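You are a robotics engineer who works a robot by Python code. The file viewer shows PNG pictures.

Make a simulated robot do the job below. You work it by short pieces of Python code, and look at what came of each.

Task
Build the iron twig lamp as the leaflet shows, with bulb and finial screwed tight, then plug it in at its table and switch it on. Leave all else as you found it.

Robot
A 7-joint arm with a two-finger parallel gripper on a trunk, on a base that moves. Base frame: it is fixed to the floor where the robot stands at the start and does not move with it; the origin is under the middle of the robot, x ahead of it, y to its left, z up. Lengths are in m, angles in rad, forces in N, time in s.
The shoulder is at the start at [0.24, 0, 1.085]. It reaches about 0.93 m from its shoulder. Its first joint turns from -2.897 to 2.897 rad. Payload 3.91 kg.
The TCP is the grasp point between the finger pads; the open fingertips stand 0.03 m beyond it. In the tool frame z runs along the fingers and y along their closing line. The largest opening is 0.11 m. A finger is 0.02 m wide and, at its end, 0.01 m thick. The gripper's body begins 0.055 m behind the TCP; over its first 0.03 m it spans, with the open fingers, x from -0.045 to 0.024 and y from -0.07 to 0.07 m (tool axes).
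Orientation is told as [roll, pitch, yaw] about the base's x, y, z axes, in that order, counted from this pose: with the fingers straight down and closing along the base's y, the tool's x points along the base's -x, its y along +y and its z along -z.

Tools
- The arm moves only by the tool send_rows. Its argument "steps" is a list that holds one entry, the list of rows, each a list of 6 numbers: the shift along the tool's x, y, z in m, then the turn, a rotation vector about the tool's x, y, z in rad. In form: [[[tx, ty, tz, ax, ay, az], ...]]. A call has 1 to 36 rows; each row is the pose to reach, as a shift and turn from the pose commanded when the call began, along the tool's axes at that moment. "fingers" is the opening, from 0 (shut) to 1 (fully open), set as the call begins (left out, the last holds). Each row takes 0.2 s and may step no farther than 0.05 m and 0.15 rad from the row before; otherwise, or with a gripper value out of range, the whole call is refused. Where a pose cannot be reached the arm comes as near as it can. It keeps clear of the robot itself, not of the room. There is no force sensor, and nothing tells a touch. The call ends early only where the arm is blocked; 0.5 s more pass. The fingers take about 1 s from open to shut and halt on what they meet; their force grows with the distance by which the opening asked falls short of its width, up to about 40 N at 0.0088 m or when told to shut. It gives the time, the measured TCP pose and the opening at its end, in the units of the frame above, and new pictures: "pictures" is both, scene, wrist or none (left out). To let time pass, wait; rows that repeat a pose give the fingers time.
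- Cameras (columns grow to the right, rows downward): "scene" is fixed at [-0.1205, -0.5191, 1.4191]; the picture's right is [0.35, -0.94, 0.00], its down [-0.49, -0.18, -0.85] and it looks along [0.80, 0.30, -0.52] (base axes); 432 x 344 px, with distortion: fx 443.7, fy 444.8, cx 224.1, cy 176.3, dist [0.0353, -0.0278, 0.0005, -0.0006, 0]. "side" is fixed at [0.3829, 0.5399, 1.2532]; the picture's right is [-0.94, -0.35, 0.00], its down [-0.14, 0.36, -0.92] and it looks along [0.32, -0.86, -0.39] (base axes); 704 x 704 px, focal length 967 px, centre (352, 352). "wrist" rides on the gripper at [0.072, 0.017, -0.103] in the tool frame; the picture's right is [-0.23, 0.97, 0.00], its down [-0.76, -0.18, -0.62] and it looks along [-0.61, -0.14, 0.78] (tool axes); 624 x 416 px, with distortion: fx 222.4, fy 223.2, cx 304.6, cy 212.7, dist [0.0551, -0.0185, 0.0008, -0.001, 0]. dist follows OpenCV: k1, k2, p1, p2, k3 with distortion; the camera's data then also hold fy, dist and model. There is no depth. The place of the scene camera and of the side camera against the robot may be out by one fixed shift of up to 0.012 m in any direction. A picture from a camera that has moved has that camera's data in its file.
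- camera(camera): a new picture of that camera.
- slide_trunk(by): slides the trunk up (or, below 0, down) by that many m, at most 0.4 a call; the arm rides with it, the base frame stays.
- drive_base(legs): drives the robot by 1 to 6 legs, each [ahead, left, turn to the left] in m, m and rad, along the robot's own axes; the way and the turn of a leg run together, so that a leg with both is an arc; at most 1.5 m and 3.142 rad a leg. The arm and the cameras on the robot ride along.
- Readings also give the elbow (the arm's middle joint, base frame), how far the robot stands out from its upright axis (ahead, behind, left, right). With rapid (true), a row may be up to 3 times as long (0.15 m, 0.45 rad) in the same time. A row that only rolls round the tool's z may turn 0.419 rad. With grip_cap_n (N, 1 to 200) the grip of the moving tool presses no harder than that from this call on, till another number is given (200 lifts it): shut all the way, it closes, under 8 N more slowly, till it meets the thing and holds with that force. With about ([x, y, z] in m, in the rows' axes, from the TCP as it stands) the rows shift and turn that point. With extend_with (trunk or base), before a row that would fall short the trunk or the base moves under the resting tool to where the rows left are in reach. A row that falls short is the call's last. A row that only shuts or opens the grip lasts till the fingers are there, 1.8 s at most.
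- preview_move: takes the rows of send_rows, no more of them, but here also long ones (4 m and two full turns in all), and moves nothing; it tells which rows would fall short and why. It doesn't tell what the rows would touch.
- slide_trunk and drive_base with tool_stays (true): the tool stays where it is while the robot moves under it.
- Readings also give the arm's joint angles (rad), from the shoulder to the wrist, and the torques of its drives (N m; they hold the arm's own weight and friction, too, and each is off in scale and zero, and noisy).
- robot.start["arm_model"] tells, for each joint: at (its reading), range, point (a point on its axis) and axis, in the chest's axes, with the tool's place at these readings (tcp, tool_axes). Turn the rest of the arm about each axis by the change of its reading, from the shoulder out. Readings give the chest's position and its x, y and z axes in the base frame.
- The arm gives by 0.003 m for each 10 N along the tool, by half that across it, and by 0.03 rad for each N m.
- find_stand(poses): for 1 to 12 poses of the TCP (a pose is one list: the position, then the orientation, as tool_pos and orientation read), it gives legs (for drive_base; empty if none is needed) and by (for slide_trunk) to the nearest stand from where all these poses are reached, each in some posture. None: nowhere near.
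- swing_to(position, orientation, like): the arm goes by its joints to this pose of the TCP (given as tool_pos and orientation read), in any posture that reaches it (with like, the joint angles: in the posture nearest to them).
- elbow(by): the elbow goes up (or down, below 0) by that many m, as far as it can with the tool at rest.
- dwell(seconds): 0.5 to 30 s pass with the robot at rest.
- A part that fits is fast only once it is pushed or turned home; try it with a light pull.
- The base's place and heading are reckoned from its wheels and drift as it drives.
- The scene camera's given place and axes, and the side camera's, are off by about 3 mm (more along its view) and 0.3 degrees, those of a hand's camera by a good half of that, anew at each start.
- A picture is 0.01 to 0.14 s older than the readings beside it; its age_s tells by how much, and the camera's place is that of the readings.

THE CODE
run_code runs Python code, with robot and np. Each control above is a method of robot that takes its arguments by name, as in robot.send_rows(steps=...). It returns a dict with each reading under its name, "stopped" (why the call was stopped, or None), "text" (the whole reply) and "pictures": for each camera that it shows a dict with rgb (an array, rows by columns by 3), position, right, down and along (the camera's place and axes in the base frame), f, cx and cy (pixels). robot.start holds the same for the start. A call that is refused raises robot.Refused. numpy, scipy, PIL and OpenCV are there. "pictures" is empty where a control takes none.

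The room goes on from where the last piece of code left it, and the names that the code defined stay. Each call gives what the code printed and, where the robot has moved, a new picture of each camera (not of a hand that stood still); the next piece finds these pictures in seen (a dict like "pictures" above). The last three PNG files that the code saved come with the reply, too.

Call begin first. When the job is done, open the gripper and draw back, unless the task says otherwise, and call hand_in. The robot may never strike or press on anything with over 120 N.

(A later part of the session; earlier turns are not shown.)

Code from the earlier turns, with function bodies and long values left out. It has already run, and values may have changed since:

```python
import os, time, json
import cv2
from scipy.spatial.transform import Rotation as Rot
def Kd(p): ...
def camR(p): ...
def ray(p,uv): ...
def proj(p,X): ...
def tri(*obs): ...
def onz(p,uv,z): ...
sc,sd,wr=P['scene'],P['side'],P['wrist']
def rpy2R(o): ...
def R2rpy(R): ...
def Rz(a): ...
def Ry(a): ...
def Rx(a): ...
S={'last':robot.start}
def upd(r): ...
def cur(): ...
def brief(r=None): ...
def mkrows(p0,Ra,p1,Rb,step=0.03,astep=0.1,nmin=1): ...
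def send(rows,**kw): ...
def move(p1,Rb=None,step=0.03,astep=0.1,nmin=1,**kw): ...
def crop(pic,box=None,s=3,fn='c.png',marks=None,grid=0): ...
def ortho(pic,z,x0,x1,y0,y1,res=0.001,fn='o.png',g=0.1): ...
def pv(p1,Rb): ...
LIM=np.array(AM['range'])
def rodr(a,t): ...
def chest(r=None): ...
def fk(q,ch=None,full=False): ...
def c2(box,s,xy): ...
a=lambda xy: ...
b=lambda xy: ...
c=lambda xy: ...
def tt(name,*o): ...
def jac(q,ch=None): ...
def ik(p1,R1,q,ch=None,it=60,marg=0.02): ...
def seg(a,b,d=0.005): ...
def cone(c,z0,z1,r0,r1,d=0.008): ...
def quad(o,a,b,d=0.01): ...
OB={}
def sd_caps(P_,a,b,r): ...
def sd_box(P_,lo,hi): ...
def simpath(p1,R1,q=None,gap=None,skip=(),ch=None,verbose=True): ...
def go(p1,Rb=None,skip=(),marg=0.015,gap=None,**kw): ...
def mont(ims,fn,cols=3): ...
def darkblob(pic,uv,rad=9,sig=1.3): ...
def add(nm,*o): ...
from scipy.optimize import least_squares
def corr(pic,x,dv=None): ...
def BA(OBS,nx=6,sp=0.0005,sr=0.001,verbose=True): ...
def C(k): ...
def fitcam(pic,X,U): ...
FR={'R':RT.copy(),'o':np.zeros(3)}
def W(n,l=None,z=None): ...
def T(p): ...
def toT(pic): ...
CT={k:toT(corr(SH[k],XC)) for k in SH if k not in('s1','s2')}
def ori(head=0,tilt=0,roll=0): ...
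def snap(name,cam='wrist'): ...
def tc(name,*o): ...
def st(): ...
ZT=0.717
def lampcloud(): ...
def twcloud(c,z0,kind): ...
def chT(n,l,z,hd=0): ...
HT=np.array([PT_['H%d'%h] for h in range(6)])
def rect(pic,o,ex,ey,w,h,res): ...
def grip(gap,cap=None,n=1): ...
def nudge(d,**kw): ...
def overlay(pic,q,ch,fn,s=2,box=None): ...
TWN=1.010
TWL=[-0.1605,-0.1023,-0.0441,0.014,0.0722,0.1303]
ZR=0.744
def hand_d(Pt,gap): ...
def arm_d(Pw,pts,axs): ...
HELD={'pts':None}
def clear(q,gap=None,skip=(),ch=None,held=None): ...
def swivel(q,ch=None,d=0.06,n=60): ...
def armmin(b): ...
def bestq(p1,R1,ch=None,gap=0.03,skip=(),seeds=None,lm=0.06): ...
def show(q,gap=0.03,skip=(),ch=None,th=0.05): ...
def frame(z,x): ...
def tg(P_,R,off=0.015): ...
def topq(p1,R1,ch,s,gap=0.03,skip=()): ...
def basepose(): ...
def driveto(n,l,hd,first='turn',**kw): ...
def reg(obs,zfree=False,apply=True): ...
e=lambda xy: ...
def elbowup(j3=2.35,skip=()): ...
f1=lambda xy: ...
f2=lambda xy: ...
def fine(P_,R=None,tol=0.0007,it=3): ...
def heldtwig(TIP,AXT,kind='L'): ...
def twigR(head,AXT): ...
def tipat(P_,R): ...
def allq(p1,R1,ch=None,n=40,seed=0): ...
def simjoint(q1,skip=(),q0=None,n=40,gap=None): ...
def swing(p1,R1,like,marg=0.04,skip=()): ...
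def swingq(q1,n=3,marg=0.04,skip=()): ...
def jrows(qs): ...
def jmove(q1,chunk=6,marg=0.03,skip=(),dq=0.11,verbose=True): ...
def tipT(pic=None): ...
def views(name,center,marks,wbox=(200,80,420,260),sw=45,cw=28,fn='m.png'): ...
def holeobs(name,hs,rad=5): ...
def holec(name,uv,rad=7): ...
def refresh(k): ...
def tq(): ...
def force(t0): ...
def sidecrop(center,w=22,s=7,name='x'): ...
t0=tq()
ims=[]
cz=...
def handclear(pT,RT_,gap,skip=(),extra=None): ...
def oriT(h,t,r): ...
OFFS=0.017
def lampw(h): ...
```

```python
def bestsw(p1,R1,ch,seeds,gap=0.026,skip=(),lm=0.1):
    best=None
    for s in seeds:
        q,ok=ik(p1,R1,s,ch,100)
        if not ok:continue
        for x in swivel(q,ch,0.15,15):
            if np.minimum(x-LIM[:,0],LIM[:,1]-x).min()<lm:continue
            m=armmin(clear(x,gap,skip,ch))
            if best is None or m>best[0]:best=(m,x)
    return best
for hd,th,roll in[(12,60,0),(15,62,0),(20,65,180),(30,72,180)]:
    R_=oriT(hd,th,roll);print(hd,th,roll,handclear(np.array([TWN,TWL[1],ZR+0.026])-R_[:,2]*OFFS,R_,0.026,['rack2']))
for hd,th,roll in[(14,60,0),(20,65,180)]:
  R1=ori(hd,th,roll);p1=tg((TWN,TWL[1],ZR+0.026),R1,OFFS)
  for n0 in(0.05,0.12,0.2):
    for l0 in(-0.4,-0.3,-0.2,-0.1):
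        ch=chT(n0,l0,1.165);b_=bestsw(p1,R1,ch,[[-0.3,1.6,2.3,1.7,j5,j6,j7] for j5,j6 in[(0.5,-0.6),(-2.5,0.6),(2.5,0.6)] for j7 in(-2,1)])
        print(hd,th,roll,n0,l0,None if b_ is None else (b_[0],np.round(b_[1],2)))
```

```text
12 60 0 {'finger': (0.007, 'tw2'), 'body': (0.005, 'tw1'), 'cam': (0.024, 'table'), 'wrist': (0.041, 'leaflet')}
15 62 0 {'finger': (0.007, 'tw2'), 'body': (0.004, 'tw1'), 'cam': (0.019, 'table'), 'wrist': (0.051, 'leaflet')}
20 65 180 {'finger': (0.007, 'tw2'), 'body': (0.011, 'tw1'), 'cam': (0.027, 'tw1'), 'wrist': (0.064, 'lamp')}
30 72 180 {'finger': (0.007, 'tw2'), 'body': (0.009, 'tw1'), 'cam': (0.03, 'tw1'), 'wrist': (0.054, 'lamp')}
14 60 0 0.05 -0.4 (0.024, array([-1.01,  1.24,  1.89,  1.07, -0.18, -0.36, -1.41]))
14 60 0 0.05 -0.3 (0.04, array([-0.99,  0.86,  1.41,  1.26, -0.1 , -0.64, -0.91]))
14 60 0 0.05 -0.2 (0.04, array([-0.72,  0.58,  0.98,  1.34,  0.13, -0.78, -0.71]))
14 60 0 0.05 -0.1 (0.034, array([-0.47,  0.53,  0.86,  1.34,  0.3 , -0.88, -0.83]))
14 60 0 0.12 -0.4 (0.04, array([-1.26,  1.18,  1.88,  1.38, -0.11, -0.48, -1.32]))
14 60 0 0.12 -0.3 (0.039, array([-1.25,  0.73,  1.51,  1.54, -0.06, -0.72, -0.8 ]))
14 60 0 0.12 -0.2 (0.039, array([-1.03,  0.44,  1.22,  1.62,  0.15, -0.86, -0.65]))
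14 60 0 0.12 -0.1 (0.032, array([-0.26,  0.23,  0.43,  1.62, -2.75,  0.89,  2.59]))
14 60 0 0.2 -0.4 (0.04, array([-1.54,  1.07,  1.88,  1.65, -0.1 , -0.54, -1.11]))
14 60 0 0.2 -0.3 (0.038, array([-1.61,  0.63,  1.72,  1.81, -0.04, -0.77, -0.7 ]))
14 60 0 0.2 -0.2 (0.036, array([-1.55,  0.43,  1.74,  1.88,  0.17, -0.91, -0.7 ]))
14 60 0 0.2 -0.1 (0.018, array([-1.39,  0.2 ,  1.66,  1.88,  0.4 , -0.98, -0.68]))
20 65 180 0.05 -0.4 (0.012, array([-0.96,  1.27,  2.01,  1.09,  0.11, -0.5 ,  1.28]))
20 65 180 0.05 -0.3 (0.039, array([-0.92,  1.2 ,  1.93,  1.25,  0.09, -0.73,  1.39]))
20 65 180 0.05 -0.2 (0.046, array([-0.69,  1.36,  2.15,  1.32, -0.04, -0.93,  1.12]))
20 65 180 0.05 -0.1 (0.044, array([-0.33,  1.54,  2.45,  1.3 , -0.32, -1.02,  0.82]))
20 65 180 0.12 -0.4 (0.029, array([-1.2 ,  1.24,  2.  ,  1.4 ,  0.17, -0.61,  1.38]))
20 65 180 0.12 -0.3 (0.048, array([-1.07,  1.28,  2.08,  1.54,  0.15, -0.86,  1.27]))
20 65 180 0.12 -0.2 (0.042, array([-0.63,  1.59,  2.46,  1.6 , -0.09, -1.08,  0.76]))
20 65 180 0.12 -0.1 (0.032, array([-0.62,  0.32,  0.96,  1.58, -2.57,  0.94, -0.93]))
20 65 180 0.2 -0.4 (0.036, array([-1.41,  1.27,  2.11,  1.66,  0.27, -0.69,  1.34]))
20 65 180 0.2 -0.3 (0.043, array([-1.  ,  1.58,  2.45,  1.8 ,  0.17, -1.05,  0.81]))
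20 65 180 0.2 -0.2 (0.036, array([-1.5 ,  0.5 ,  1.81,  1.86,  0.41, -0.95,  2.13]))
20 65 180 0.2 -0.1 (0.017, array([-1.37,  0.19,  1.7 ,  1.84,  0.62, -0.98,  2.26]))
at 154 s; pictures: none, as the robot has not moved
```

```python
# finer twig model: the real berries for the twigs in the rack
BER=np.array([(0,0,0.166),(0,0.0177,0.162),(-0.015,-0.009,0.1725),(0.016,-0.009,0.137),(-0.015,0.009,0.123),(0.015,0.009,0.096),(0,-0.017,0.085)])
def ball(c,r): 
    u=np.array([(x,y,z) for x in(-1,0,1) for y in(-1,0,1) for z in(-1,0,1) if (x,y,z)!=(0,0,0)],float);return np.array(c)+r*u/np.linalg.norm(u,axis=1)[:,None]
def berrycloud(c,z0): return np.vstack([ball(x,0.007) for x in BER]+[cone((0,0),0,0.04,0.006,0.006),cone((0,0),0.04,0.16,0.01,0.01)])+[c[0],c[1],z0]
for i in(0,2,3): OB['tw%d'%(i+1)]=berrycloud((TWN,TWL[i]),ZR)
def chain(q,wps,ch=None,gap=0.026,skip=(),held=None):
    old=HELD['pts'];HELD['pts']=held;out=[]
    for P_,R_ in wps:
        q,ok,b_=simpath(W(P_),R_,q,gap,skip,ch,False);out.append(q)
        print('ok  ' if ok else 'FAIL',np.round(P_,3),np.round(q,2),'elb',np.round(T(fk(q,ch,True)[2][3]),2),{k:v for k,v in b_.items() if v[0]<0.035})
    HELD['pts']=old;return out
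def wp(P_,hd,th,roll=0): R_=oriT(hd,th,roll);return np.array(P_)-R_[:,2]*OFFS,ori(hd,th,roll)
TH2=60;ch=chT(0.08,-0.28,1.165);g2=np.array([TWN,TWL[1],ZR+0.025])
R_=oriT(0,TH2,0);TIPp=R_.T@np.array([0,0,-0.044])+[0,0,OFFS];AXp=R_.T@np.array([0,0,1.]);hp=heldtwig(TIPp,AXp)
P_,R1=wp(g2,16,TH2);q,ok=ik(W(P_),R1,[-1.0,1.1,1.7,1.4,-0.1,-0.6,-1.1],ch)
for x in swivel(q,ch,0.15,15)[::2]: show(x,0.026,['rack2','tw2'],ch,0.06)
qs=chain(q,[wp(g2+[0,0,0.03],16,TH2),wp(g2+[0,0,0.10],16,TH2),wp(g2+[0,0,0.21],20,TH2),wp(g2+[0,-0.04,0.32],20,TH2),wp((0.95,-0.3,1.1),40,TH2),wp((0.80,-0.33,1.1),60,TH2),wp((0.76,-0.30,0.83),65,TH2),wp(HT[5]+[0,0,0.05],65,TH2)],ch,0.012,['tw2'],hp)
```

```text
[-0.31  0.37  0.09  1.41  0.05 -0.73 -0.09] {'finger': (0.014, 'tw1'), 'body': (0.015, 'tw1'), 'cam': (0.024, 'table'), 'wrist': (0.054, 'leaflet'), 'fore': (-0.038, 'L3')}
    [-0.48  0.38  0.32  1.41  0.04 -0.73 -0.19] {'finger': (0.014, 'tw1'), 'body': (0.015, 'tw1'), 'cam': (0.024, 'table'), 'wrist': (0.054, 'leaflet'), 'fore': (-0.031, 'L3')}
    [-0.64  0.41  0.55  1.41  0.04 -0.74 -0.29] {'finger': (0.014, 'tw1'), 'body': (0.015, 'tw1'), 'cam': (0.024, 'table'), 'wrist': (0.054, 'leaflet'), 'fore': (-0.02, 'L3')}
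    [-0.79  0.46  0.78  1.41  0.03 -0.74 -0.41] {'finger': (0.014, 'tw1'), 'body': (0.015, 'tw1'), 'cam': (0.024, 'table'), 'wrist': (0.054, 'leaflet'), 'fore': (-0.007, 'L3')}
    [-0.91  0.53  1.    1.41  0.03 -0.74 -0.55] {'finger': (0.014, 'tw1'), 'body': (0.015, 'tw1'), 'cam': (0.024, 'table'), 'wrist': (0.054, 'leaflet'), 'fore': (0.01, 'L3')}
    [-1.    0.63  1.21  1.41  0.02 -0.74 -0.71] {'finger': (0.014, 'tw1'), 'body': (0.015, 'tw1'), 'cam': (0.024, 'table'), 'wrist': (0.054, 'leaflet'), 'fore': (0.026, 'L3')}
    [-1.06  0.75  1.4   1.41  0.   -0.75 -0.9 ] {'finger': (0.014, 'tw1'), 'body': (0.015, 'tw1'), 'cam': (0.024, 'table'), 'wrist': (0.054, 'leaflet'), 'fore': (0.04, 'lamp')}
    [-1.07  0.89  1.57  1.41 -0.01 -0.74 -1.1 ] {'finger': (0.014, 'tw1'), 'body': (0.015, 'tw1'), 'cam': (0.024, 'table'), 'wrist': (0.054, 'leaflet'), 'fore': (0.041, 'leaflet')}
    [-1.06  1.03  1.73  1.41 -0.02 -0.74 -1.31] {'finger': (0.014, 'tw1'), 'body': (0.015, 'tw1'), 'cam': (0.024, 'table'), 'wrist': (0.054, 'leaflet'), 'fore': (0.038, 'leaflet')}
    [-1.02  1.17  1.88  1.41 -0.03 -0.74 -1.52] {'finger': (0.014, 'tw1'), 'body': (0.015, 'tw1'), 'cam': (0.024, 'table'), 'wrist': (0.054, 'leaflet'), 'fore': (0.037, 'leaflet')}
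    [-0.96  1.3   2.03  1.41 -0.04 -0.73 -1.74] {'finger': (0.014, 'tw1'), 'body': (0.015, 'tw1'), 'cam': (0.024, 'table'), 'wrist': (0.054, 'leaflet'), 'fore': (0.037, 'leaflet')}
    [-0.89  1.43  2.19  1.41 -0.05 -0.73 -1.95] {'finger': (0.014, 'tw1'), 'body': (0.015, 'tw1'), 'cam': (0.024, 'table'), 'wrist': (0.054, 'leaflet'), 'fore': (0.038, 'leaflet')}
    [-0.8   1.54  2.35  1.41 -0.06 -0.72 -2.16] {'finger': (0.014, 'tw1'), 'body': (0.015, 'tw1'), 'cam': (0.024, 'table'), 'wrist': (0.054, 'leaflet'), 'fore': (0.034, 'lamp')}
    [-0.69  1.63  2.51  1.41 -0.06 -0.71 -2.38] {'finger': (0.014, 'tw1'), 'body': (0.015, 'tw1'), 'cam': (0.024, 'table'), 'wrist': (0.054, 'leaflet'), 'fore': (0.028, 'lamp')}
ok   [ 0.996 -0.106  0.808] [-1.08  1.    1.65  1.48 -0.07 -0.79 -1.18] elb [ 0.49 -0.03  0.97] {'finger': (0.019, 'tw3'), 'body': (0.007, 'tw1'), 'held': (0.006, 'rack2')}
ok   [ 0.996 -0.106  0.878] [-1.1   1.11  1.61  1.6  -0.21 -0.9  -1.13] elb [ 0.5  -0.01  1.  ] {'finger': (0.011, 'tw1'), 'body': (0.001, 'tw1'), 'fore': (0.025, 'lamp'), 'held': (0.011, 'tw1')}
ok   [ 0.996 -0.107  0.987] [-1.07  1.25  1.48  1.7  -0.37 -1.11 -1.11] elb [0.51 0.   1.06] {'finger': (0.007, 'tw1'), 'body': (0.013, 'leaflet'), 'fore': (0.025, 'lamp'), 'held': (0.025, 'tw1')}
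ok   [ 0.996 -0.147  1.098] [-0.99  1.41  1.34  1.75 -0.53 -1.29 -1.09] elb [ 0.54 -0.    1.11] {}
ok   [ 0.939 -0.309  1.108] [-0.58  1.46  1.36  1.79 -0.41 -1.95 -1.52] elb [ 0.64 -0.11  1.13] {}
ok   [ 0.793 -0.343  1.108] [-0.46  2.11  1.81  2.02 -1.34 -1.99 -2.45] elb [ 0.61 -0.17  1.34] {}
ok   [ 0.754 -0.313  0.838] [-0.31  1.65  2.26  1.94 -1.06 -1.91 -2.86] elb [ 0.67 -0.19  1.17] {'cam': (0.032, 'shade'), 'wrist': (0.008, 'shade'), 'fore': (0.007, 'shade')}
ok   [ 0.742 -0.28   0.827] [-0.38  1.65  2.32  2.   -1.01 -1.88 -2.89] elb [ 0.66 -0.17  1.17] {'finger': (0.034, 'lamp'), 'wrist': (0.014, 'shade'), 'fore': (0.006, 'lamp'), 'held': (0.015, 'lamp')}
at 154 s; pictures: none, as the robot has not moved
```

```python
def fitcircle(obs,x0):
    """horizontal circle (n,l,z,r) from rim pixels in several pictures"""
    def f(x): return [np.hypot(*(onz(CT[k] if isinstance(k,str) else k,u,x[2])[:2]-x[:2]))-x[3] for k,u in obs]
    s=least_squares(f,x0);return s.x,np.round(s.fun*1000,1)
print(fitcircle([('s3',(136.5,137)),('s3',(160,114)),('s3',(223,163)),('s3',(195,191)),('w0',a((1391,370))),('w0',a((1520,465))),('w0',a((1470,222))),('sd1',(622,221)),('sd1',(660,210.5)),('u2',a((1373,175))),('u2',a((1500,297)))],[0.69,-0.59,0.9,0.08]))
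tc('shade hub',('w0',a((1533,324))),('s3',(183,155)),('sd1',(688,230)))
print([onz(CT['w0'],a(u),ZT) for u in [(1170,355),(1230,455),(1300,180)]])
```

```text
(array([ 0.7124, -0.5986,  0.8919,  0.0874]), array([-0.1,  0.8, -2.6, -0.4,  0.8,  1.4, -0.2,  1.3,  0.2,  1.4, -2.5]))
shade hub [ 0.7114 -0.598   0.8849] [1.6 0.5] [0.8 0.4] [0.  0.8]
[array([ 0.7137, -0.481 ,  0.717 ]), array([ 0.6069, -0.5352,  0.717 ]), array([ 0.8335, -0.5777,  0.717 ])]
at 154 s; pictures: none, as the robot has not moved
```

```python
SHC=np.array([0.712,-0.598]);OB['shade']=np.vstack([cone(SHC,ZT,0.893,0.123,0.088,0.01),cone(SHC,0.886,0.886,0.08,0.005,0.02)])
def search(h,th,heads,stands,others,roll=0):
    for j in others: OB['tmp%d'%j]=lampw(j)
    res=[]
    for hd in heads:
        R1=ori(hd,th,roll);p1=tg(HT[h]+[0,0,0.024],R1,OFFS);hc=min(v[0] for v in handclear(T(p1),oriT(hd,th,roll),0.03).values())
        for s in stands:
            ch=chT(s[0],s[1],1.165,s[2]);b_=bestsw(p1,R1,ch,[[-0.2,1.6,2.0,1.7,j5,j6,j7] for j5,j6 in[(-0.3,-1),(0.8,1.2)] for j7 in(-2,0,2)],0.03,lm=0.15)
            if b_ is not None: res.append((min(b_[0],hc+0.015),b_[0],hc,hd,s,np.round(b_[1],2)))
    for j in others: OB.pop('tmp%d'%j)
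    res.sort(key=lambda r_:-r_[0])
    for r_ in res[:7]:print('  H%d'%h,*r_[1:])
t0_=time.time()
search(5,60,[45,55,135,155,175],[(0.08,-0.28,0),(0.2,-0.25,0),(0.05,-0.5,0),(0.2,-0.5,0)],[])
print(time.time()-t0_)
```

```text
H5 0.072 0.037 135 (0.2, -0.25, 0) [-0.28  1.65  2.4   1.66 -2.07 -1.7   2.78]
  H5 0.073 0.031 155 (0.2, -0.25, 0) [-0.37  1.64  2.4   1.58 -2.26 -1.66  2.69]
  H5 0.058 0.027 55 (0.08, -0.28, 0) [-1.34  0.31  1.97  2.04  0.8  -1.85 -1.34]
  H5 0.058 0.027 55 (0.05, -0.5, 0) [-1.86  0.36  1.89  2.02  0.56 -1.37 -1.07]
  H5 0.058 0.027 55 (0.2, -0.5, 0) [-2.1   0.94  2.4   2.37  0.47 -1.53 -1.54]
  H5 0.077 0.026 175 (0.08, -0.28, 0) [ 0.35  1.51 -2.4   0.94 -0.59  1.84  0.42]
  H5 0.078 0.026 175 (0.2, -0.25, 0) [ 0.67  1.6  -2.34  1.54 -0.74  1.6   0.61]
4.598684549331665
at 154 s; pictures: none, as the robot has not moved
```

```python
def ik3(p1,R1,q,ch,j3):
    q=np.array(q,float);q[2]=j3
    for k in range(30):
        p,R,J,_,_=jac(q,ch);e_=np.r_[p1-p,Rot.from_matrix(R1@R.T).as_rotvec()]
        if np.linalg.norm(e_)<3e-4:return q,bool(((q>LIM[:,0])&(q<LIM[:,1])).all())
        J=J.copy();J[:,2]=0;q=q+np.clip(J.T@np.linalg.solve(J@J.T+1e-5*np.eye(6),e_),-.3,.3)
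    return q,False
def localopt(g,z,x,q,ch,j3,gap,skip,held,prev,front=False,it=150,seed=0):
    rng=np.random.default_rng(seed)
    def score(x):
        P_,R1=wp(g+[x[0],x[1],z],x[2],x[3]);qq,ok=ik3(W(P_),R1,q,ch,j3)
        if not ok:return -1,qq,{}
        b_=clear(qq,gap,skip,ch,held)
        return min([v[0]*(0.7 if k in('fore','elbow','upper') else 1) for k,v in b_.items()]+[0.03])-0.12*np.linalg.norm((x-prev)*[1,1,.002,.002]),qq,b_
    s0,qq,b0=score(x)
    for i in range(it):
        x2=x+rng.normal(size=4)*[.006,.006,2.5,1.5]*rng.random();s2,q2,b2=score(x2)
        if s2>s0:x,s0,qq,b0=x2,s2,q2,b2
    return x,qq,b0
q0_,ok=ik3(*( (lambda t:(W(t[0]),t[1]))(wp(g2,13,60)) ),[-1.0,1.1,1.7,1.4,-0.1,-0.6,-1.1],ch,1.6);show(q0_,0.026,['rack2','tw2'],ch,0.06)
print('out');x=np.array([0,0,13,60.]);q=q0_
for z in(0.035,0.06,0.09,0.12,0.15,0.18,0.21,0.24):
    x,q,b_=localopt(g2,z,x,q,ch,1.6,0.012,['tw2','rack2'],hp,x.copy());print(z,np.round(x,3),np.round(q,2),{k:v for k,v in b_.items() if v[0]<0.04})
print('in');x=np.array([-0.04,-0.01,13,60.]);q=q0_
for z in(0.025,0.06,0.09,0.12,0.15,0.18,0.21,0.24):
    x,q,b_=localopt(g2,z,x,q,ch,1.6,0.026,[],None,x.copy());print(z,np.round(x,3),np.round(q,2),{k:v for k,v in b_.items() if v[0]<0.04})
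```

```text
[-1.09  0.91  1.6   1.41 -0.05 -0.69 -1.07] {'finger': (0.015, 'tw1'), 'body': (0.018, 'tw1'), 'cam': (0.023, 'table'), 'wrist': (0.044, 'leaflet'), 'fore': (0.032, 'leaflet')}
out
0.035 [-0.006  0.004 12.857 59.364] [-1.13  0.96  1.6   1.51 -0.14 -0.76 -1.02] {'finger': (0.017, 'tw3'), 'body': (0.016, 'tw1'), 'wrist': (0.035, 'leaflet'), 'fore': (0.035, 'leaflet'), 'held': (0.016, 'tw3')}
0.06 [-0.007  0.002 12.646 59.929] [-1.14  1.    1.6   1.56 -0.17 -0.79 -1.02] {'finger': (0.013, 'tw3'), 'body': (0.014, 'tw1'), 'wrist': (0.034, 'leaflet'), 'fore': (0.039, 'lamp'), 'held': (0.014, 'tw1')}
0.09 [-0.007  0.004 12.623 58.708] [-1.15  1.08  1.6   1.6  -0.27 -0.84 -1.02] {'finger': (0.018, 'tw3'), 'body': (0.016, 'tw1'), 'wrist': (0.028, 'leaflet'), 'fore': (0.033, 'lamp'), 'held': (0.016, 'tw3')}
0.12 [-0.007  0.005 12.53  58.727] [-1.15  1.15  1.6   1.64 -0.33 -0.87 -1.03] {'finger': (0.015, 'tw1'), 'body': (0.015, 'leaflet'), 'cam': (0.036, 'leaflet'), 'wrist': (0.025, 'leaflet'), 'fore': (0.035, 'lamp'), 'held': (0.024, 'tw3')}
0.15 [ 0.006  0.005  8.175 58.819] [-1.14  1.25  1.6   1.62 -0.47 -0.8  -0.97] {'finger': (0.015, 'tw3'), 'body': (0.015, 'leaflet'), 'cam': (0.023, 'leaflet'), 'wrist': (0.017, 'leaflet'), 'held': (0.034, 'tw1')}
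0.18 [ 0.018  0.003 11.464 54.32 ] [-1.07  1.38  1.6   1.58 -0.62 -0.89 -1.  ] {'finger': (0.035, 'tw3'), 'body': (0.03, 'leaflet'), 'cam': (0.03, 'leaflet'), 'held': (0.038, 'tw1')}
0.21 [ 0.017  0.002 11.983 54.461] [-1.06  1.45  1.6   1.6  -0.68 -0.91 -1.03] {'cam': (0.03, 'leaflet')}
0.24 [ 0.017  0.002 11.983 54.461] [-1.06  1.53  1.6   1.61 -0.75 -0.91 -1.04] {'cam': (0.039, 'leaflet')}
in
0.025 [-0.049 -0.009  8.902 56.67 ] [-1.27  0.86  1.6   1.65 -0.21 -0.79 -0.8 ] {'finger': (0.027, 'tw2'), 'body': (0.027, 'leaflet'), 'wrist': (0.032, 'leaflet'), 'fore': (0.039, 'lamp')}
0.06 [-0.048 -0.011  8.896 57.044] [-1.27  0.93  1.6   1.71 -0.26 -0.85 -0.84] {'finger': (0.012, 'tw2'), 'body': (0.012, 'leaflet'), 'cam': (0.038, 'leaflet'), 'wrist': (0.029, 'lamp'), 'fore': (0.017, 'lamp')}
0.09 [-0.042 -0.013 10.117 54.311] [-1.22  1.05  1.6   1.73 -0.36 -0.93 -0.91] {'finger': (0.006, 'tw2'), 'body': (0.006, 'leaflet'), 'wrist': (0.03, 'lamp'), 'fore': (0.01, 'lamp')}
0.12 [-0.051 -0.025 17.675 44.313] [-1.12  1.24  1.6   1.75 -0.59 -1.17 -1.07] {'finger': (0.017, 'tw1'), 'body': (0.021, 'leaflet'), 'fore': (0.023, 'lamp')}
0.15 [-0.054 -0.026 19.414 43.895] [-1.11  1.34  1.6   1.78 -0.66 -1.21 -1.13] {'finger': (0.021, 'tw2'), 'body': (0.023, 'leaflet'), 'fore': (0.03, 'lamp')}
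0.18 [-0.055 -0.03  21.015 44.299] [-1.09  1.42  1.6   1.8  -0.71 -1.24 -1.2 ] {'finger': (0.03, 'tw1'), 'body': (0.03, 'leaflet')}
0.21 [-0.055 -0.03  21.015 44.299] [-1.09  1.52  1.6   1.81 -0.8  -1.23 -1.22] {}
0.24 [-0.055 -0.03  21.015 44.299] [-1.09  1.62  1.6   1.81 -0.89 -1.21 -1.24] {}
at 154 s; pictures: none, as the robot has not moved
```

```python
qh,ok=ik3(*((lambda t:(W(t[0]),t[1]))(wp(g2+[-0.055,-0.03,0.28],20,44))),[-1.09,1.62,1.6,1.81,-0.89,-1.21,-1.24],ch,1.6)
IN2=[wp(g2+[-0.055,-0.028,0.15],19,43),wp(g2+[-0.055,-0.022,0.08],16,44),wp(g2+[-0.05,-0.012,0.035],12,50),wp(g2+[-0.045,-0.009,0.02],11,58),wp(g2+[-0.025,-0.005,0.008],13,60),wp(g2,13,60)]
qs=chain(qh,IN2,ch,0.026,['rack2'])
OUT2=[wp(g2+[0,0,0.028],13,60),wp(g2+[-0.007,0.003,0.045],12.6,59),wp(g2+[-0.007,0.003,0.095],12.6,58),wp(g2+[0.0,0.003,0.125],13,54),wp(g2+[0.015,0.003,0.16],13,50),wp(g2+[0.018,0,0.22],14,50),wp(g2+[0.0,-0.04,0.34],16,55)]
qs=chain(qs[-1],OUT2,ch,0.012,['rack2','tw2'],hp)
qs=chain(qs[-1],[wp((0.88,-0.33,1.12),16,60),wp((0.72,-0.35,1.10),25,60),wp((0.74,-0.34,0.90),45,60),wp((0.735,-0.30,0.82),52,60),wp(HT[5]+[0,0,0.05],52,60),wp(HT[5]+[0,0,0.025],52,60)],ch,0.012,['rack2','tw2'],hp)
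```

```text
ok   [ 0.944 -0.134  0.931] [-1.08  1.57  1.78  1.77 -0.79 -1.06 -1.31] elb [0.52 0.02 1.16] {'finger': (0.021, 'tw1'), 'body': (0.024, 'leaflet')}
ok   [ 0.944 -0.128  0.861] [-1.08  1.46  1.88  1.72 -0.64 -0.94 -1.31] elb [0.52 0.02 1.12] {'finger': (0.014, 'tw1'), 'body': (0.017, 'leaflet'), 'fore': (0.019, 'lamp')}
ok   [ 0.947 -0.117  0.815] [-1.12  1.35  1.94  1.66 -0.39 -0.8  -1.35] elb [0.5  0.02 1.07] {'finger': (0.016, 'tw2'), 'body': (0.017, 'leaflet'), 'fore': (0.016, 'lamp')}
ok   [ 0.951 -0.114  0.798] [-1.16  1.23  1.93  1.63 -0.1  -0.74 -1.44] elb [0.48 0.01 1.03] {'finger': (0.025, 'tw2'), 'body': (0.026, 'leaflet'), 'fore': (0.028, 'lamp')}
ok   [ 0.971 -0.111  0.786] [-1.11  1.17  1.9   1.53 -0.02 -0.73 -1.47] elb [ 0.49 -0.    1.01] {'finger': (0.01, 'tw2'), 'cam': (0.032, 'table')}
ok   [ 0.996 -0.106  0.778] [-1.04  1.16  1.88  1.41 -0.04 -0.68 -1.47] elb [ 0.51 -0.01  1.01] {'finger': (0.007, 'tw2'), 'body': (0.017, 'tw2'), 'cam': (0.023, 'table'), 'fore': (0.029, 'leaflet')}
ok   [ 0.996 -0.106  0.806] [-1.06  1.22  1.87  1.47 -0.1  -0.71 -1.45] elb [ 0.51 -0.01  1.03] {'finger': (0.02, 'tw3'), 'body': (0.009, 'tw1'), 'fore': (0.031, 'leaflet'), 'held': (0.011, 'tw1')}
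ok   [ 0.989 -0.102  0.823] [-1.08  1.27  1.88  1.53 -0.17 -0.73 -1.42] elb [0.51 0.   1.05] {'finger': (0.015, 'tw3'), 'body': (0.015, 'tw1'), 'wrist': (0.034, 'leaflet'), 'held': (0.013, 'tw1')}
ok   [ 0.989 -0.102  0.873] [-1.09  1.38  1.86  1.61 -0.31 -0.77 -1.38] elb [0.51 0.02 1.09] {'finger': (0.012, 'tw3'), 'body': (0.008, 'tw1'), 'wrist': (0.029, 'leaflet'), 'held': (0.014, 'tw1')}
ok   [ 0.997 -0.102  0.904] [-1.06  1.48  1.84  1.6  -0.53 -0.79 -1.31] elb [0.52 0.02 1.12] {'finger': (0.011, 'tw1'), 'body': (0.018, 'leaflet'), 'wrist': (0.028, 'leaflet'), 'held': (0.02, 'tw3')}
ok   [ 1.012 -0.102  0.94 ] [-1.01  1.58  1.82  1.54 -0.77 -0.79 -1.19] elb [0.54 0.01 1.16] {'finger': (0.01, 'tw1'), 'body': (0.015, 'leaflet'), 'cam': (0.034, 'leaflet'), 'wrist': (0.031, 'leaflet'), 'held': (0.031, 'tw1')}
ok   [ 1.015 -0.105  1.   ] [-1.01  1.68  1.76  1.56 -0.89 -0.85 -1.15] elb [0.54 0.01 1.2 ] {'finger': (0.03, 'tw3'), 'body': (0.031, 'leaflet'), 'cam': (0.034, 'leaflet'), 'held': (0.033, 'tw1')}
ok   [ 0.997 -0.146  1.119] [-1.03  1.84  1.63  1.7  -0.94 -1.01 -1.25] elb [ 0.53 -0.    1.26] {}
ok   [ 0.866 -0.334  1.128] [-0.85  1.93  1.57  2.18 -0.82 -1.48 -1.75] elb [ 0.57 -0.05  1.29] {}
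FAIL [ 0.707 -0.356  1.108] [-0.72  1.92  1.5   2.55 -1.   -1.98 -2.17] elb [ 0.59 -0.08  1.29] {}
ok   [ 0.73  -0.35   0.908] [-0.38  1.73  2.14  2.24 -0.88 -1.99 -2.69] elb [ 0.66 -0.17  1.2 ] {}
ok   [ 0.726 -0.312  0.828] [-0.4   1.59  2.29  2.11 -0.8  -1.95 -2.8 ] elb [ 0.66 -0.17  1.15] {'fore': (0.001, 'lamp'), 'held': (0.027, 'lamp')}
ok   [ 0.739 -0.278  0.827] [-0.46  1.63  2.33  2.12 -0.75 -1.88 -2.77] elb [ 0.65 -0.14  1.16] {'body': (0.024, 'L3'), 'fore': (-0.002, 'lamp'), 'held': (0.015, 'lamp')}
ok   [ 0.739 -0.278  0.802] [-0.44  1.58  2.37  2.07 -0.72 -1.86 -2.78] elb [ 0.66 -0.15  1.14] {'body': (0.024, 'L3'), 'fore': (-0.014, 'lamp'), 'held': (0.025, 'lamp')}
at 154 s; pictures: none, as the robot has not moved
```

```python
go(W(0.555,-0.22,0.92),ori(5,75,180));st()
qh2,ok=ik3(*((lambda t:(W(t[0]),t[1]))(wp(g2+[-0.055,-0.03,0.42],20,50))),qh,ch,1.5);print(ok,qh2)
simjoint(qh2)
q_,ok=ik(W(0.60,-0.2,1.12),ori(5,65,180),S['last']['joint angles']);simpath(W(0.57,-0.2,1.12),ori(5,65,180));simjoint(qh2,q0=q_)
```

```text
T [ 0.555  -0.2208  0.9204] z [ 0.9624  0.0852 -0.2578] x [0.2571 0.019  0.9662] gap 0.0302 t 155.8
   q [-1.058, 0.812, 2.047, 2.349, 0.564, -1.536, 1.841] tq [0.02, 7.39, -5.28, 5.69, 1.15, 0.35, -0.07] elbT [0.2671 0.1066 0.9114] [-0.685, -0.002]
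True [-1.1368  2.0197  1.5     1.7635 -1.2349 -1.1205 -1.1853]
joint path [-1.14  2.02  1.5   1.76 -1.23 -1.12 -1.19] {'finger': (0.005, 'L3'), 'body': (0.013, 'L3'), 'wrist': (0.088, 'L3')} tcp range [ 0.5532 -0.2214  0.9002] [0.7387 0.0536 1.205 ]
ok [-0.65  0.95  1.16  2.48 -0.11 -1.98  2.2 ] {'finger': (0.044, 'L3')}
joint path [-1.14  2.02  1.5   1.76 -1.23 -1.12 -1.19] {'finger': (0.061, 'lamp'), 'body': (0.099, 'lamp')} tcp range [ 0.6  -0.2   1.12] [0.7386 0.0431 1.205 ]
at 156 s; pictures: scene, wrist, side
```

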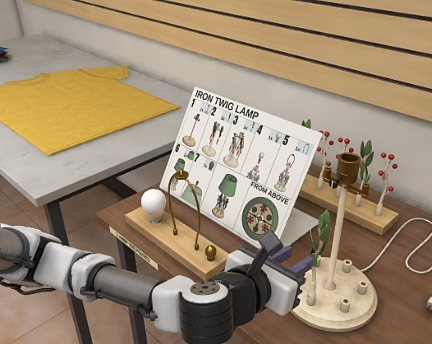

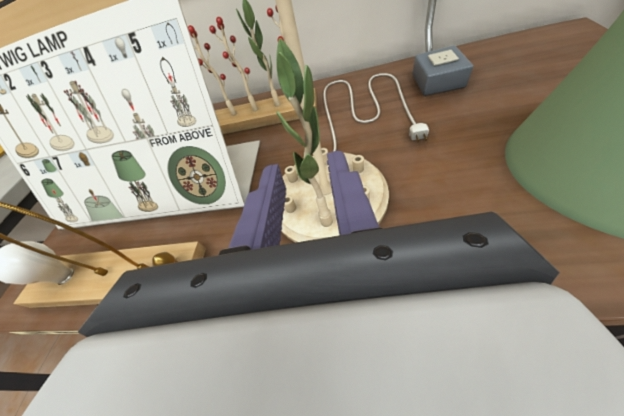

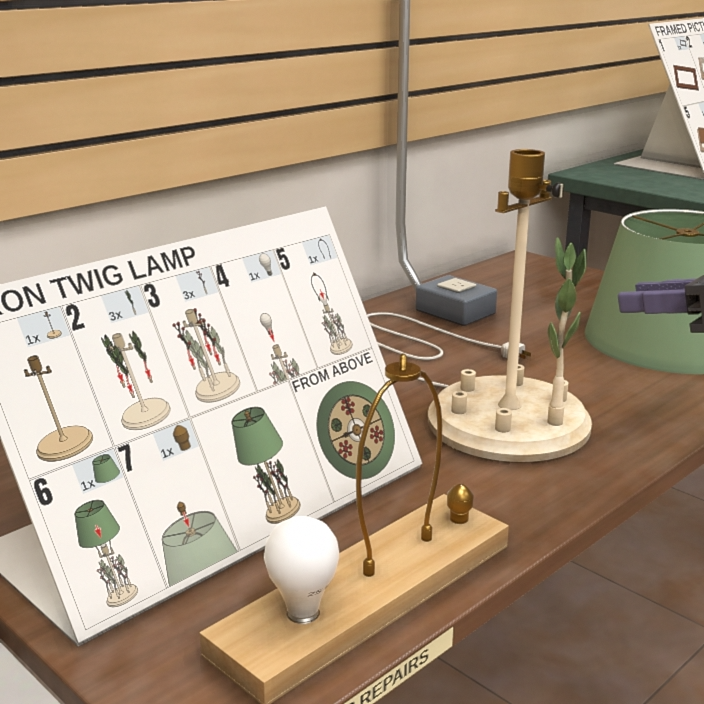

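```python
go(W(0.575,-0.2,1.03),ori(-5,72,180));go(W(0.62,-0.18,1.15),ori(-10,68,180));st()
simjoint(qh2)
jmove(qh2,marg=0.04);st()
driveto(0.08,-0.28,0.0);robot.dwell(seconds=0.5);st()
pic=snap('r1');nm=['b4top','b4r','b3top','b3r','b3l','b1top','b1r','b1low']
```

```text
T [ 0.6201 -0.1778  1.1511] z [ 0.9128 -0.1564 -0.3772] x [ 0.3714 -0.0661  0.9261] gap 0.0302 t 158.5
   q [-0.925, 1.173, 1.19, 2.4, -0.492, -1.501, 2.203] tq [-0.28, 11.97, -6.83, 1.43, 0.95, 0.72, -0.06] elbT [0.3458 0.1489 1.0408] [-0.685, -0.002]
joint path [-1.14  2.02  1.5   1.76 -1.23 -1.12 -1.19] {'finger': (0.085, 'lamp')} tcp range [ 0.6184 -0.1779  1.1357] [0.7385 0.043  1.2051]
[-0.815, 1.023, 1.033, 2.276, -0.494, -1.607, 1.836] off 0.31
[-0.684, 0.958, 0.866, 2.166, -0.475, -1.676, 1.464] off 0.28
[-0.55, 0.963, 0.707, 2.07, -0.435, -1.721, 1.11] off 0.31
[-0.417, 1.011, 0.553, 1.977, -0.4, -1.737, 0.784] off 0.38
[-0.293, 1.087, 0.429, 1.904, -0.346, -1.742, 0.496] off 0.44
[-0.199, 1.161, 0.353, 1.859, -0.284, -1.733, 0.29] off 0.48
[-0.131, 1.229, 0.305, 1.813, -0.232, -1.728, 0.154] off 0.54
[-0.086, 1.262, 0.286, 1.792, -0.187, -1.705, 0.07] off 0.57
[-0.084, 1.276, 0.283, 1.78, -0.183, -1.695, 0.021] off 0.61
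[-0.07, 1.278, 0.276, 1.772, -0.166, -1.686, 0.0] off 0.62
[-0.058, 1.288, 0.271, 1.763, -0.162, -1.689, -0.002] off 0.62
[-0.052, 1.29, 0.271, 1.765, -0.147, -1.674, -0.007] off 0.61
[-0.059, 1.307, 0.276, 1.752, -0.164, -1.674, -0.012] off 0.61
[-0.059, 1.3, 0.271, 1.754, -0.161, -1.674, -0.009] off 0.62
T [ 0.7363 -0.207   1.3977] z [ 0.965  -0.1256 -0.2304] x [-0.1912  0.2649 -0.9451] gap 0.0302 t 181.8
   q [-0.059, 1.3, 0.271, 1.754, -0.161, -1.674, -0.009] tq [0.33, 19.16, -2.51, 2.47, 0.24, 1.03, 0.01] elbT [ 0.4707 -0.0856  1.1022] [-0.68, 0.002]
drive None [ 0.081 -0.283 -0.006]
T [ 0.9393 -0.3963  1.3968] z [ 0.9649 -0.1254 -0.2308] x [-0.1915  0.2659 -0.9448] gap 0.0302 t 184.2
   q [-0.059, 1.3, 0.271, 1.754, -0.161, -1.674, -0.009] tq [0.26, 18.69, -2.41, 2.69, 0.31, 1.13, 0.01] elbT [ 0.6748 -0.2756  1.1019] [-0.68, 0.002]
at 185 s; pictures: scene, wrist, side
```

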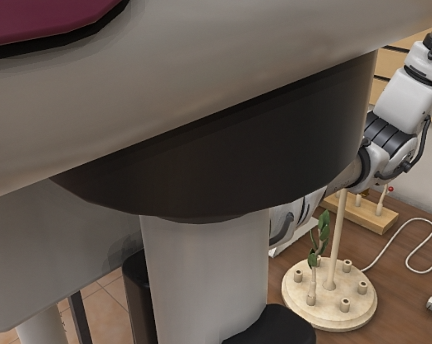

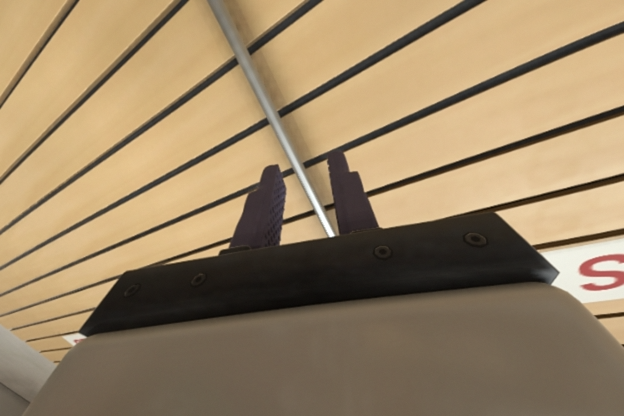

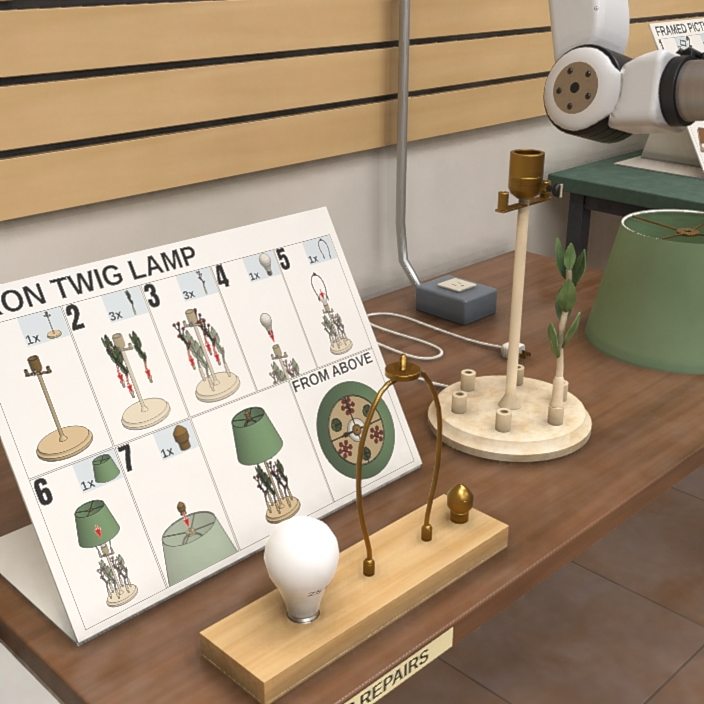

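```python
print(clear(S['last']['joint angles']))
def lampcheck():
    ps=snap('x','side');g=lambda im,b_:cv2.cvtColor(im[b_[1]:b_[3],b_[0]:b_[2]],cv2.COLOR_RGB2GRAY).astype('f4')
    out=[]
    for nm,b_ in[('socket',(492,145,548,215)),('base',(425,420,520,465)),('leaflet',(200,205,340,300)),('rack1',(380,480,510,580))]:
        A_=g(sd['rgb'],b_);B_=g(ps['rgb'],(b_[0]-8,b_[1]-8,b_[2]+8,b_[3]+8));m=cv2.matchTemplate(B_,A_,cv2.TM_CCOEFF_NORMED);y,x=np.unravel_index(m.argmax(),m.shape);out.append((nm,int(x-8),int(y-8),round(float(m.max()),2)))
    print(out)
lampcheck()
def drivesim(legs_abs,marg=0.03):
    q=np.array(S['last']['joint angles']);cp,cR=chest();b0=np.array(basepose());rel=Rz(-b0[2])@(T(cp)-[b0[0],b0[1],0]);best={};a_=b0
    for b1 in legs_abs:
        for t in np.linspace(0,1,15)[1:]:
            x=a_+(np.array(b1)-a_)*t;ch_=(W(np.array([x[0],x[1],0])+Rz(x[2])@rel),FR['R']@Rz(x[2]))
            for k,v in clear(q,None,(),ch_).items():
                if k not in best or v[0]<best[k][0]:best[k]=v
        a_=np.array(b1)
    print('drive clearance',{k:v for k,v in best.items() if v[0]<0.1})
    if min([v[0] for v in best.values()]+[1])<marg: raise Exception('drive clearance')
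_driveto=driveto
def driveto(n,l,hd,first='turn',marg=0.04):
    n0,l0,h0=basepose();drivesim([(n0,l0,hd),(n,l,hd)] if first=='turn' else [(n,l,h0),(n,l,hd)],marg);return _driveto(n,l,hd,first)
drivesim([(-0.05,-0.3,0)],0)
```

```text
{'finger': (0.133, 'pipe'), 'body': (0.207, 'pipe'), 'cam': (0.274, 'pipe'), 'wrist': (0.258, 'pipe'), 'upper': (0.019, 'lamp'), 'elbow': (0.017, 'lamp'), 'fore': (0.032, 'lamp')}
[('socket', 0, 0, 0.79), ('base', 0, 0, 0.99), ('leaflet', 0, 0, 0.99), ('rack1', 0, 0, 1.0)]
drive clearance {'upper': (0.024, 'lamp'), 'elbow': (0.02, 'lamp'), 'fore': (0.031, 'lamp')}
at 185 s; pictures: none, as the robot has not moved
```

```python
driveto(-0.06,-0.32,0.0,marg=0.015);st()
def elbowto(j3,skip=(),marg=0.015):
    for it in range(3):
        q=np.array(S['last']['joint angles'])
        if abs(q[2]-j3)<0.08:break
        Q=swivel(q,None,0.04,80)
        i0=int(np.argmin([np.abs(x-q).max() for x in Q]));i1=int(np.argmin([abs(x[2]-j3) for x in Q]))
        z=lambda x:fk(x,None,True)[2][3][2]
        path=Q[min(i0,i1):max(i0,i1)+1];m=min(armmin(clear(x,skip=skip)) for x in path)
        by=z(Q[i1])-z(q);print('elbow by',round(by,3),'min clearance',m,np.round(Q[i1],2))
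        if m<marg: raise Exception('elbow clearance')
        if abs(by)<0.004:break
        r=upd(robot.elbow(by=float(by)));print('  ',r['stopped'],r['joint angles'])
elbowto(1.4);st()
```

```text
drive clearance {'upper': (0.015, 'lamp'), 'elbow': (0.014, 'lamp'), 'fore': (0.028, 'lamp')}
Traceback (most recent call last):
  File "code74", line 2, in <module>
    driveto(-0.06,-0.32,0.0,marg=0.015);st()
    ~~~~~~~^^^^^^^^^^^^^^^^^^^^^^^^^^^^
  File "code73", line 22, in driveto
    n0,l0,h0=basepose();drivesim([(n0,l0,hd),(n,l,hd)] if first=='turn' else [(n,l,h0),(n,l,hd)],marg);return _driveto(n,l,hd,first)
                        ~~~~~~~~^^^^^^^^^^^^^^^^^^^^^^^^^^^^^^^^^^^^^^^^^^^^^^^^^^^^^^^^^^^^^^^^^^^^^^
  File "code73", line 19, in drivesim
    if min([v[0] for v in best.values()]+[1])<marg: raise Exception('drive clearance')
                                                    ^^^^^^^^^^^^^^^^^^^^^^^^^^^^^^^^^^
Exception: drive clearance
at 185 s; pictures: none, as the robot has not moved
```

```python
driveto(0.075,-0.34,0.0,marg=0.015);driveto(-0.06,-0.34,0.0,marg=0.03);st()
def elbowto(j3,skip=(),marg=0.015):
    for it in range(3):
        q=np.array(S['last']['joint angles'])
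        if abs(q[2]-j3)<0.08:break
        Q=swivel(q,None,0.04,80)
        i0=int(np.argmin([np.abs(x-q).max() for x in Q]));i1=int(np.argmin([abs(x[2]-j3) for x in Q]))
        z=lambda x:fk(x,None,True)[2][3][2]
        path=Q[min(i0,i1):max(i0,i1)+1];m=min(armmin(clear(x,skip=skip)) for x in path)
        by=z(Q[i1])-z(q);print('elbow by',round(by,3),'min clearance',m,np.round(Q[i1],2))
        if m<marg: raise Exception('elbow clearance')
        if abs(by)<0.004:break
        r=upd(robot.elbow(by=float(by)));print('  ',r['stopped'],r['joint angles'])
elbowto(0.9);st()
```

```text
drive clearance {'upper': (0.015, 'lamp'), 'elbow': (0.014, 'lamp'), 'fore': (0.028, 'lamp')}
Traceback (most recent call last):
  File "code75", line 2, in <module>
    driveto(0.075,-0.34,0.0,marg=0.015);driveto(-0.06,-0.34,0.0,marg=0.03);st()
    ~~~~~~~^^^^^^^^^^^^^^^^^^^^^^^^^^^^
  File "code73", line 22, in driveto
    n0,l0,h0=basepose();drivesim([(n0,l0,hd),(n,l,hd)] if first=='turn' else [(n,l,h0),(n,l,hd)],marg);return _driveto(n,l,hd,first)
                        ~~~~~~~~^^^^^^^^^^^^^^^^^^^^^^^^^^^^^^^^^^^^^^^^^^^^^^^^^^^^^^^^^^^^^^^^^^^^^^
  File "code73", line 19, in drivesim
    if min([v[0] for v in best.values()]+[1])<marg: raise Exception('drive clearance')
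                                                    ^^^^^^^^^^^^^^^^^^^^^^^^^^^^^^^^^^
Exception: drive clearance
at 185 s; pictures: none, as the robot has not moved
```

```python
h0=basepose()[2]
driveto(-0.06,-0.33,h0,marg=0.015);st()
def elbowto(j3,skip=(),marg=0.015):
    for it in range(3):
        q=np.array(S['last']['joint angles'])
        if abs(q[2]-j3)<0.08:break
        Q=swivel(q,None,0.04,80)
        i0=int(np.argmin([np.abs(x-q).max() for x in Q]));i1=int(np.argmin([abs(x[2]-j3) for x in Q]))
        z=lambda x:fk(x,None,True)[2][3][2]
        path=Q[min(i0,i1):max(i0,i1)+1];m=min(armmin(clear(x,skip=skip)) for x in path)
        by=z(Q[i1])-z(q);print('elbow by',round(by,3),'min clearance',m,np.round(Q[i1],2))
        if m<marg: raise Exception('elbow clearance')
        if abs(by)<0.004:break
        r=upd(robot.elbow(by=float(by)));print('  ',r['stopped'],r['joint angles'])
elbowto(0.9);st()
```

```text
drive clearance {'upper': (0.017, 'lamp'), 'elbow': (0.016, 'lamp'), 'fore': (0.03, 'lamp')}
drive stopped in leg 1: the robot was blocked; the commanded pose is now the measured one [-0.049 -0.325 -0.018]
T [ 0.8104 -0.4413  1.3993] z [ 0.9639 -0.1321 -0.2313] x [-0.1901  0.2668 -0.9448] gap 0.0302 t 188.2
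   q [-0.059, 1.3, 0.271, 1.754, -0.161, -1.674, -0.009] tq [-0.01, 18.88, -2.35, 2.79, 0.28, 1.06, 0.0] elbT [ 0.5474 -0.3218  1.1029] [-0.68, 0.002]
elbow by 0.124 min clearance 0.103 [-0.61  1.68  0.9   1.75 -0.72 -1.38 -0.61]
   None [-0.604, 1.672, 0.892, 1.754, -0.707, -1.393, -0.602]
T [ 0.8104 -0.4411  1.3994] z [ 0.9641 -0.1314 -0.2306] x [-0.1899  0.2658 -0.9451] gap 0.0302 t 189.7
   q [-0.604, 1.672, 0.892, 1.754, -0.707, -1.393, -0.602] tq [0.54, 15.97, -8.05, -0.5, 0.76, 0.86, 0.04] elbT [ 0.502  -0.1512  1.2214] [-0.68, 0.002]
at 190 s; pictures: scene, wrist, side
```

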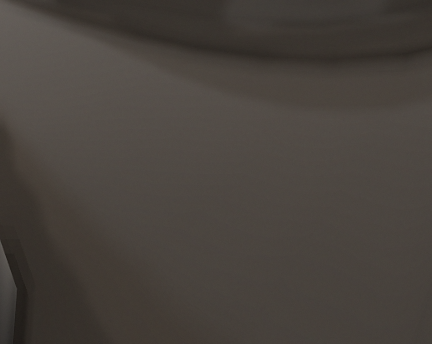

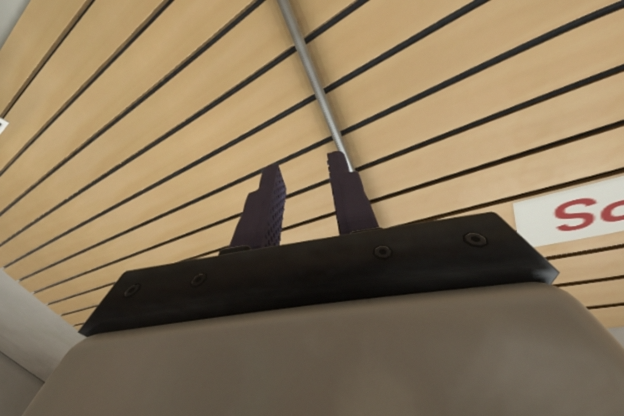

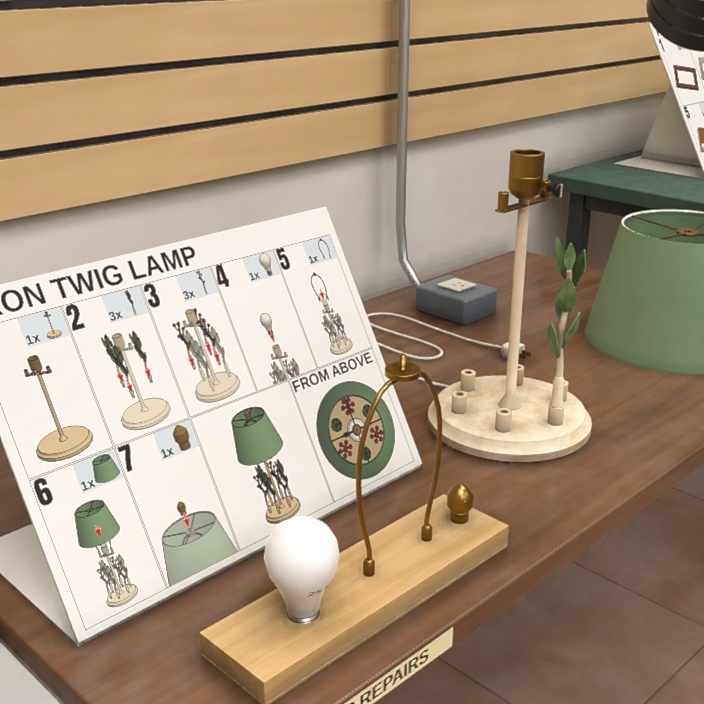

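```python
print(S['last']['text'])
driveto(0.03,-0.31,basepose()[2]);st()
R1=frame([0.0,-0.8,-0.6],[1,0,0])
q,_,_=simpath(W(0.70,-0.62,1.22),ori(-45,60,-30))
q,_,_=simpath(W(0.50,-0.75,1.12),ori(-90,55,-90),q);print(FR['R'].T@ori(-90,55,-90))
q,_,_=simpath(W(0.50,-0.75,1.12),ori(-90,55,90),None);print(FR['R'].T@ori(-90,55,90))
```

```text
time: 189.7
tool_pos: [0.5509, -0.7401, 1.3994]
orientation: [0.787, -1.238, -1.383]
finger_gap: 0.0302
joint angles: [-0.604, 1.672, 0.892, 1.754, -0.707, -1.393, -0.602]
joint torques: [0.54, 15.97, -8.05, -0.5, 0.76, 0.86, 0.04]
elbow: [0.3924, -0.3477, 1.2214]
trunk travel left (down, up): [-0.68, 0.002]
robot x, y, heading: [-0.18, -0.2742, -0.45]
stands out: [0.897, 0.34, 0.34, 0.34]
chest position: [-0.0552, -0.3331, 1.1645]
chest axes: [[0.9015, -0.4328, 0.0002], [0.4328, 0.9015, 0.0], [-0.0002, 0.0001, 1.0]]
drive clearance {}
drive None [ 0.029 -0.308 -0.013]
T [ 0.8908 -0.4293  1.3976] z [ 0.9636 -0.1331 -0.2318] x [-0.1904  0.2666 -0.9448] gap 0.0302 t 191.1
   q [-0.602, 1.67, 0.888, 1.752, -0.709, -1.393, -0.599] tq [0.06, 16.32, -7.97, -0.47, 0.88, 0.86, 0.01] elbT [ 0.5836 -0.1385  1.2233] [-0.68, 0.003]
ok [-0.35  1.29  0.9   2.2  -0.89 -1.56 -1.25] {'upper': (0.046, 'lamp'), 'elbow': (0.026, 'lamp'), 'fore': (0.029, 'lamp')}
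ok [-0.    0.96  0.94  2.29 -1.03 -1.5  -1.87] {'upper': (0.037, 'lamp'), 'elbow': (0.021, 'lamp'), 'fore': (0.028, 'lamp')}
[[-1.      0.      0.    ]
 [-0.      0.5736 -0.8192]
 [-0.     -0.8192 -0.5736]]
ok [-0.34  1.95  1.51  2.29 -1.27 -0.53  0.79] {}
[[ 1.      0.      0.    ]
 [ 0.     -0.5736 -0.8192]
 [-0.      0.8192 -0.5736]]
at 191 s; pictures: scene, wrist, side
```

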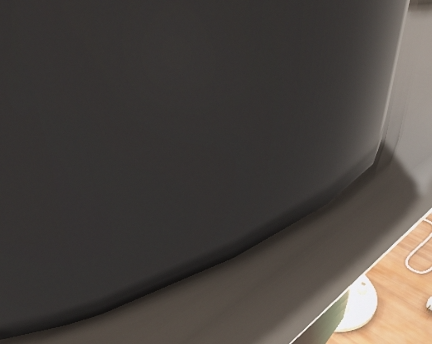

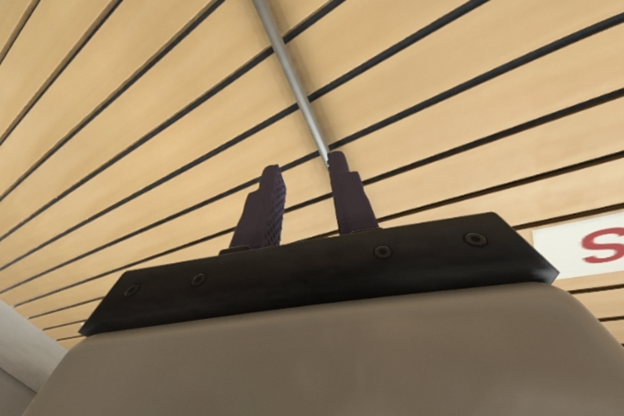

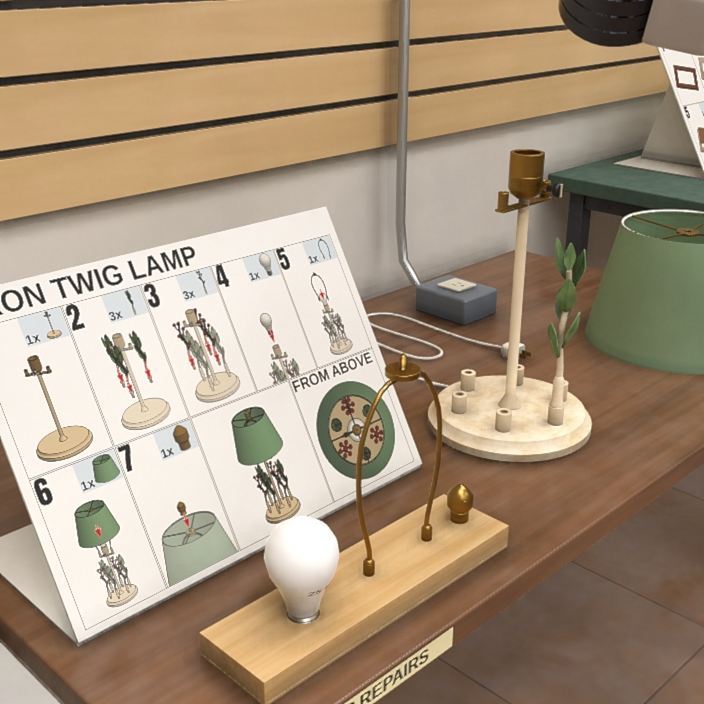

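```python
go(W(0.68,-0.6,1.28),ori(-50,65,45));go(W(0.50,-0.75,1.14),ori(-90,55,90));st();robot.dwell(seconds=0.5);p1=snap('b1')
R1=frame([-0.55,-0.25,-0.8],[1,-0.3,0])
simpath(W(0.42,-0.72,1.08),R1);print(pv(W(0.42,-0.72,1.08),R1))
go(W(0.42,-0.72,1.08),R1);st();robot.dwell(seconds=0.5);p2=snap('b2')
crop(p1,(0,0,624,300),2.4,'c1.png',grid=50);crop(p2,(0,0,624,300),2.4,'c2.png',grid=50)
```

```text
T [ 0.5005 -0.7524  1.1429] z [-0.0016 -0.8192 -0.5735] x [ 1.     -0.0012 -0.001 ] gap 0.0302 t 195.9
   q [-0.283, 1.653, 1.299, 2.262, -1.328, -0.876, 0.977] tq [-0.25, 12.06, -8.59, -1.36, 0.53, 0.83, -0.03] elbT [ 0.6251 -0.2497  1.1953] [-0.68, 0.003]
ok [-0.07  1.58  1.34  1.99 -2.12 -1.3   1.61] {}
every row is in reach
T [ 0.4177 -0.7211  1.0807] z [-0.5505 -0.2533 -0.7955] x [ 0.7949 -0.4501 -0.4068] gap 0.0302 t 198.2
   q [-0.066, 1.548, 1.351, 2.0, -2.089, -1.3, 1.604] tq [-0.17, 13.28, -8.76, -0.32, -0.37, 0.58, -0.03] elbT [ 0.6302 -0.3266  1.1675] [-0.673, 0.01]
at 199 s; pictures: scene, wrist, side, c1.png, c2.png
```

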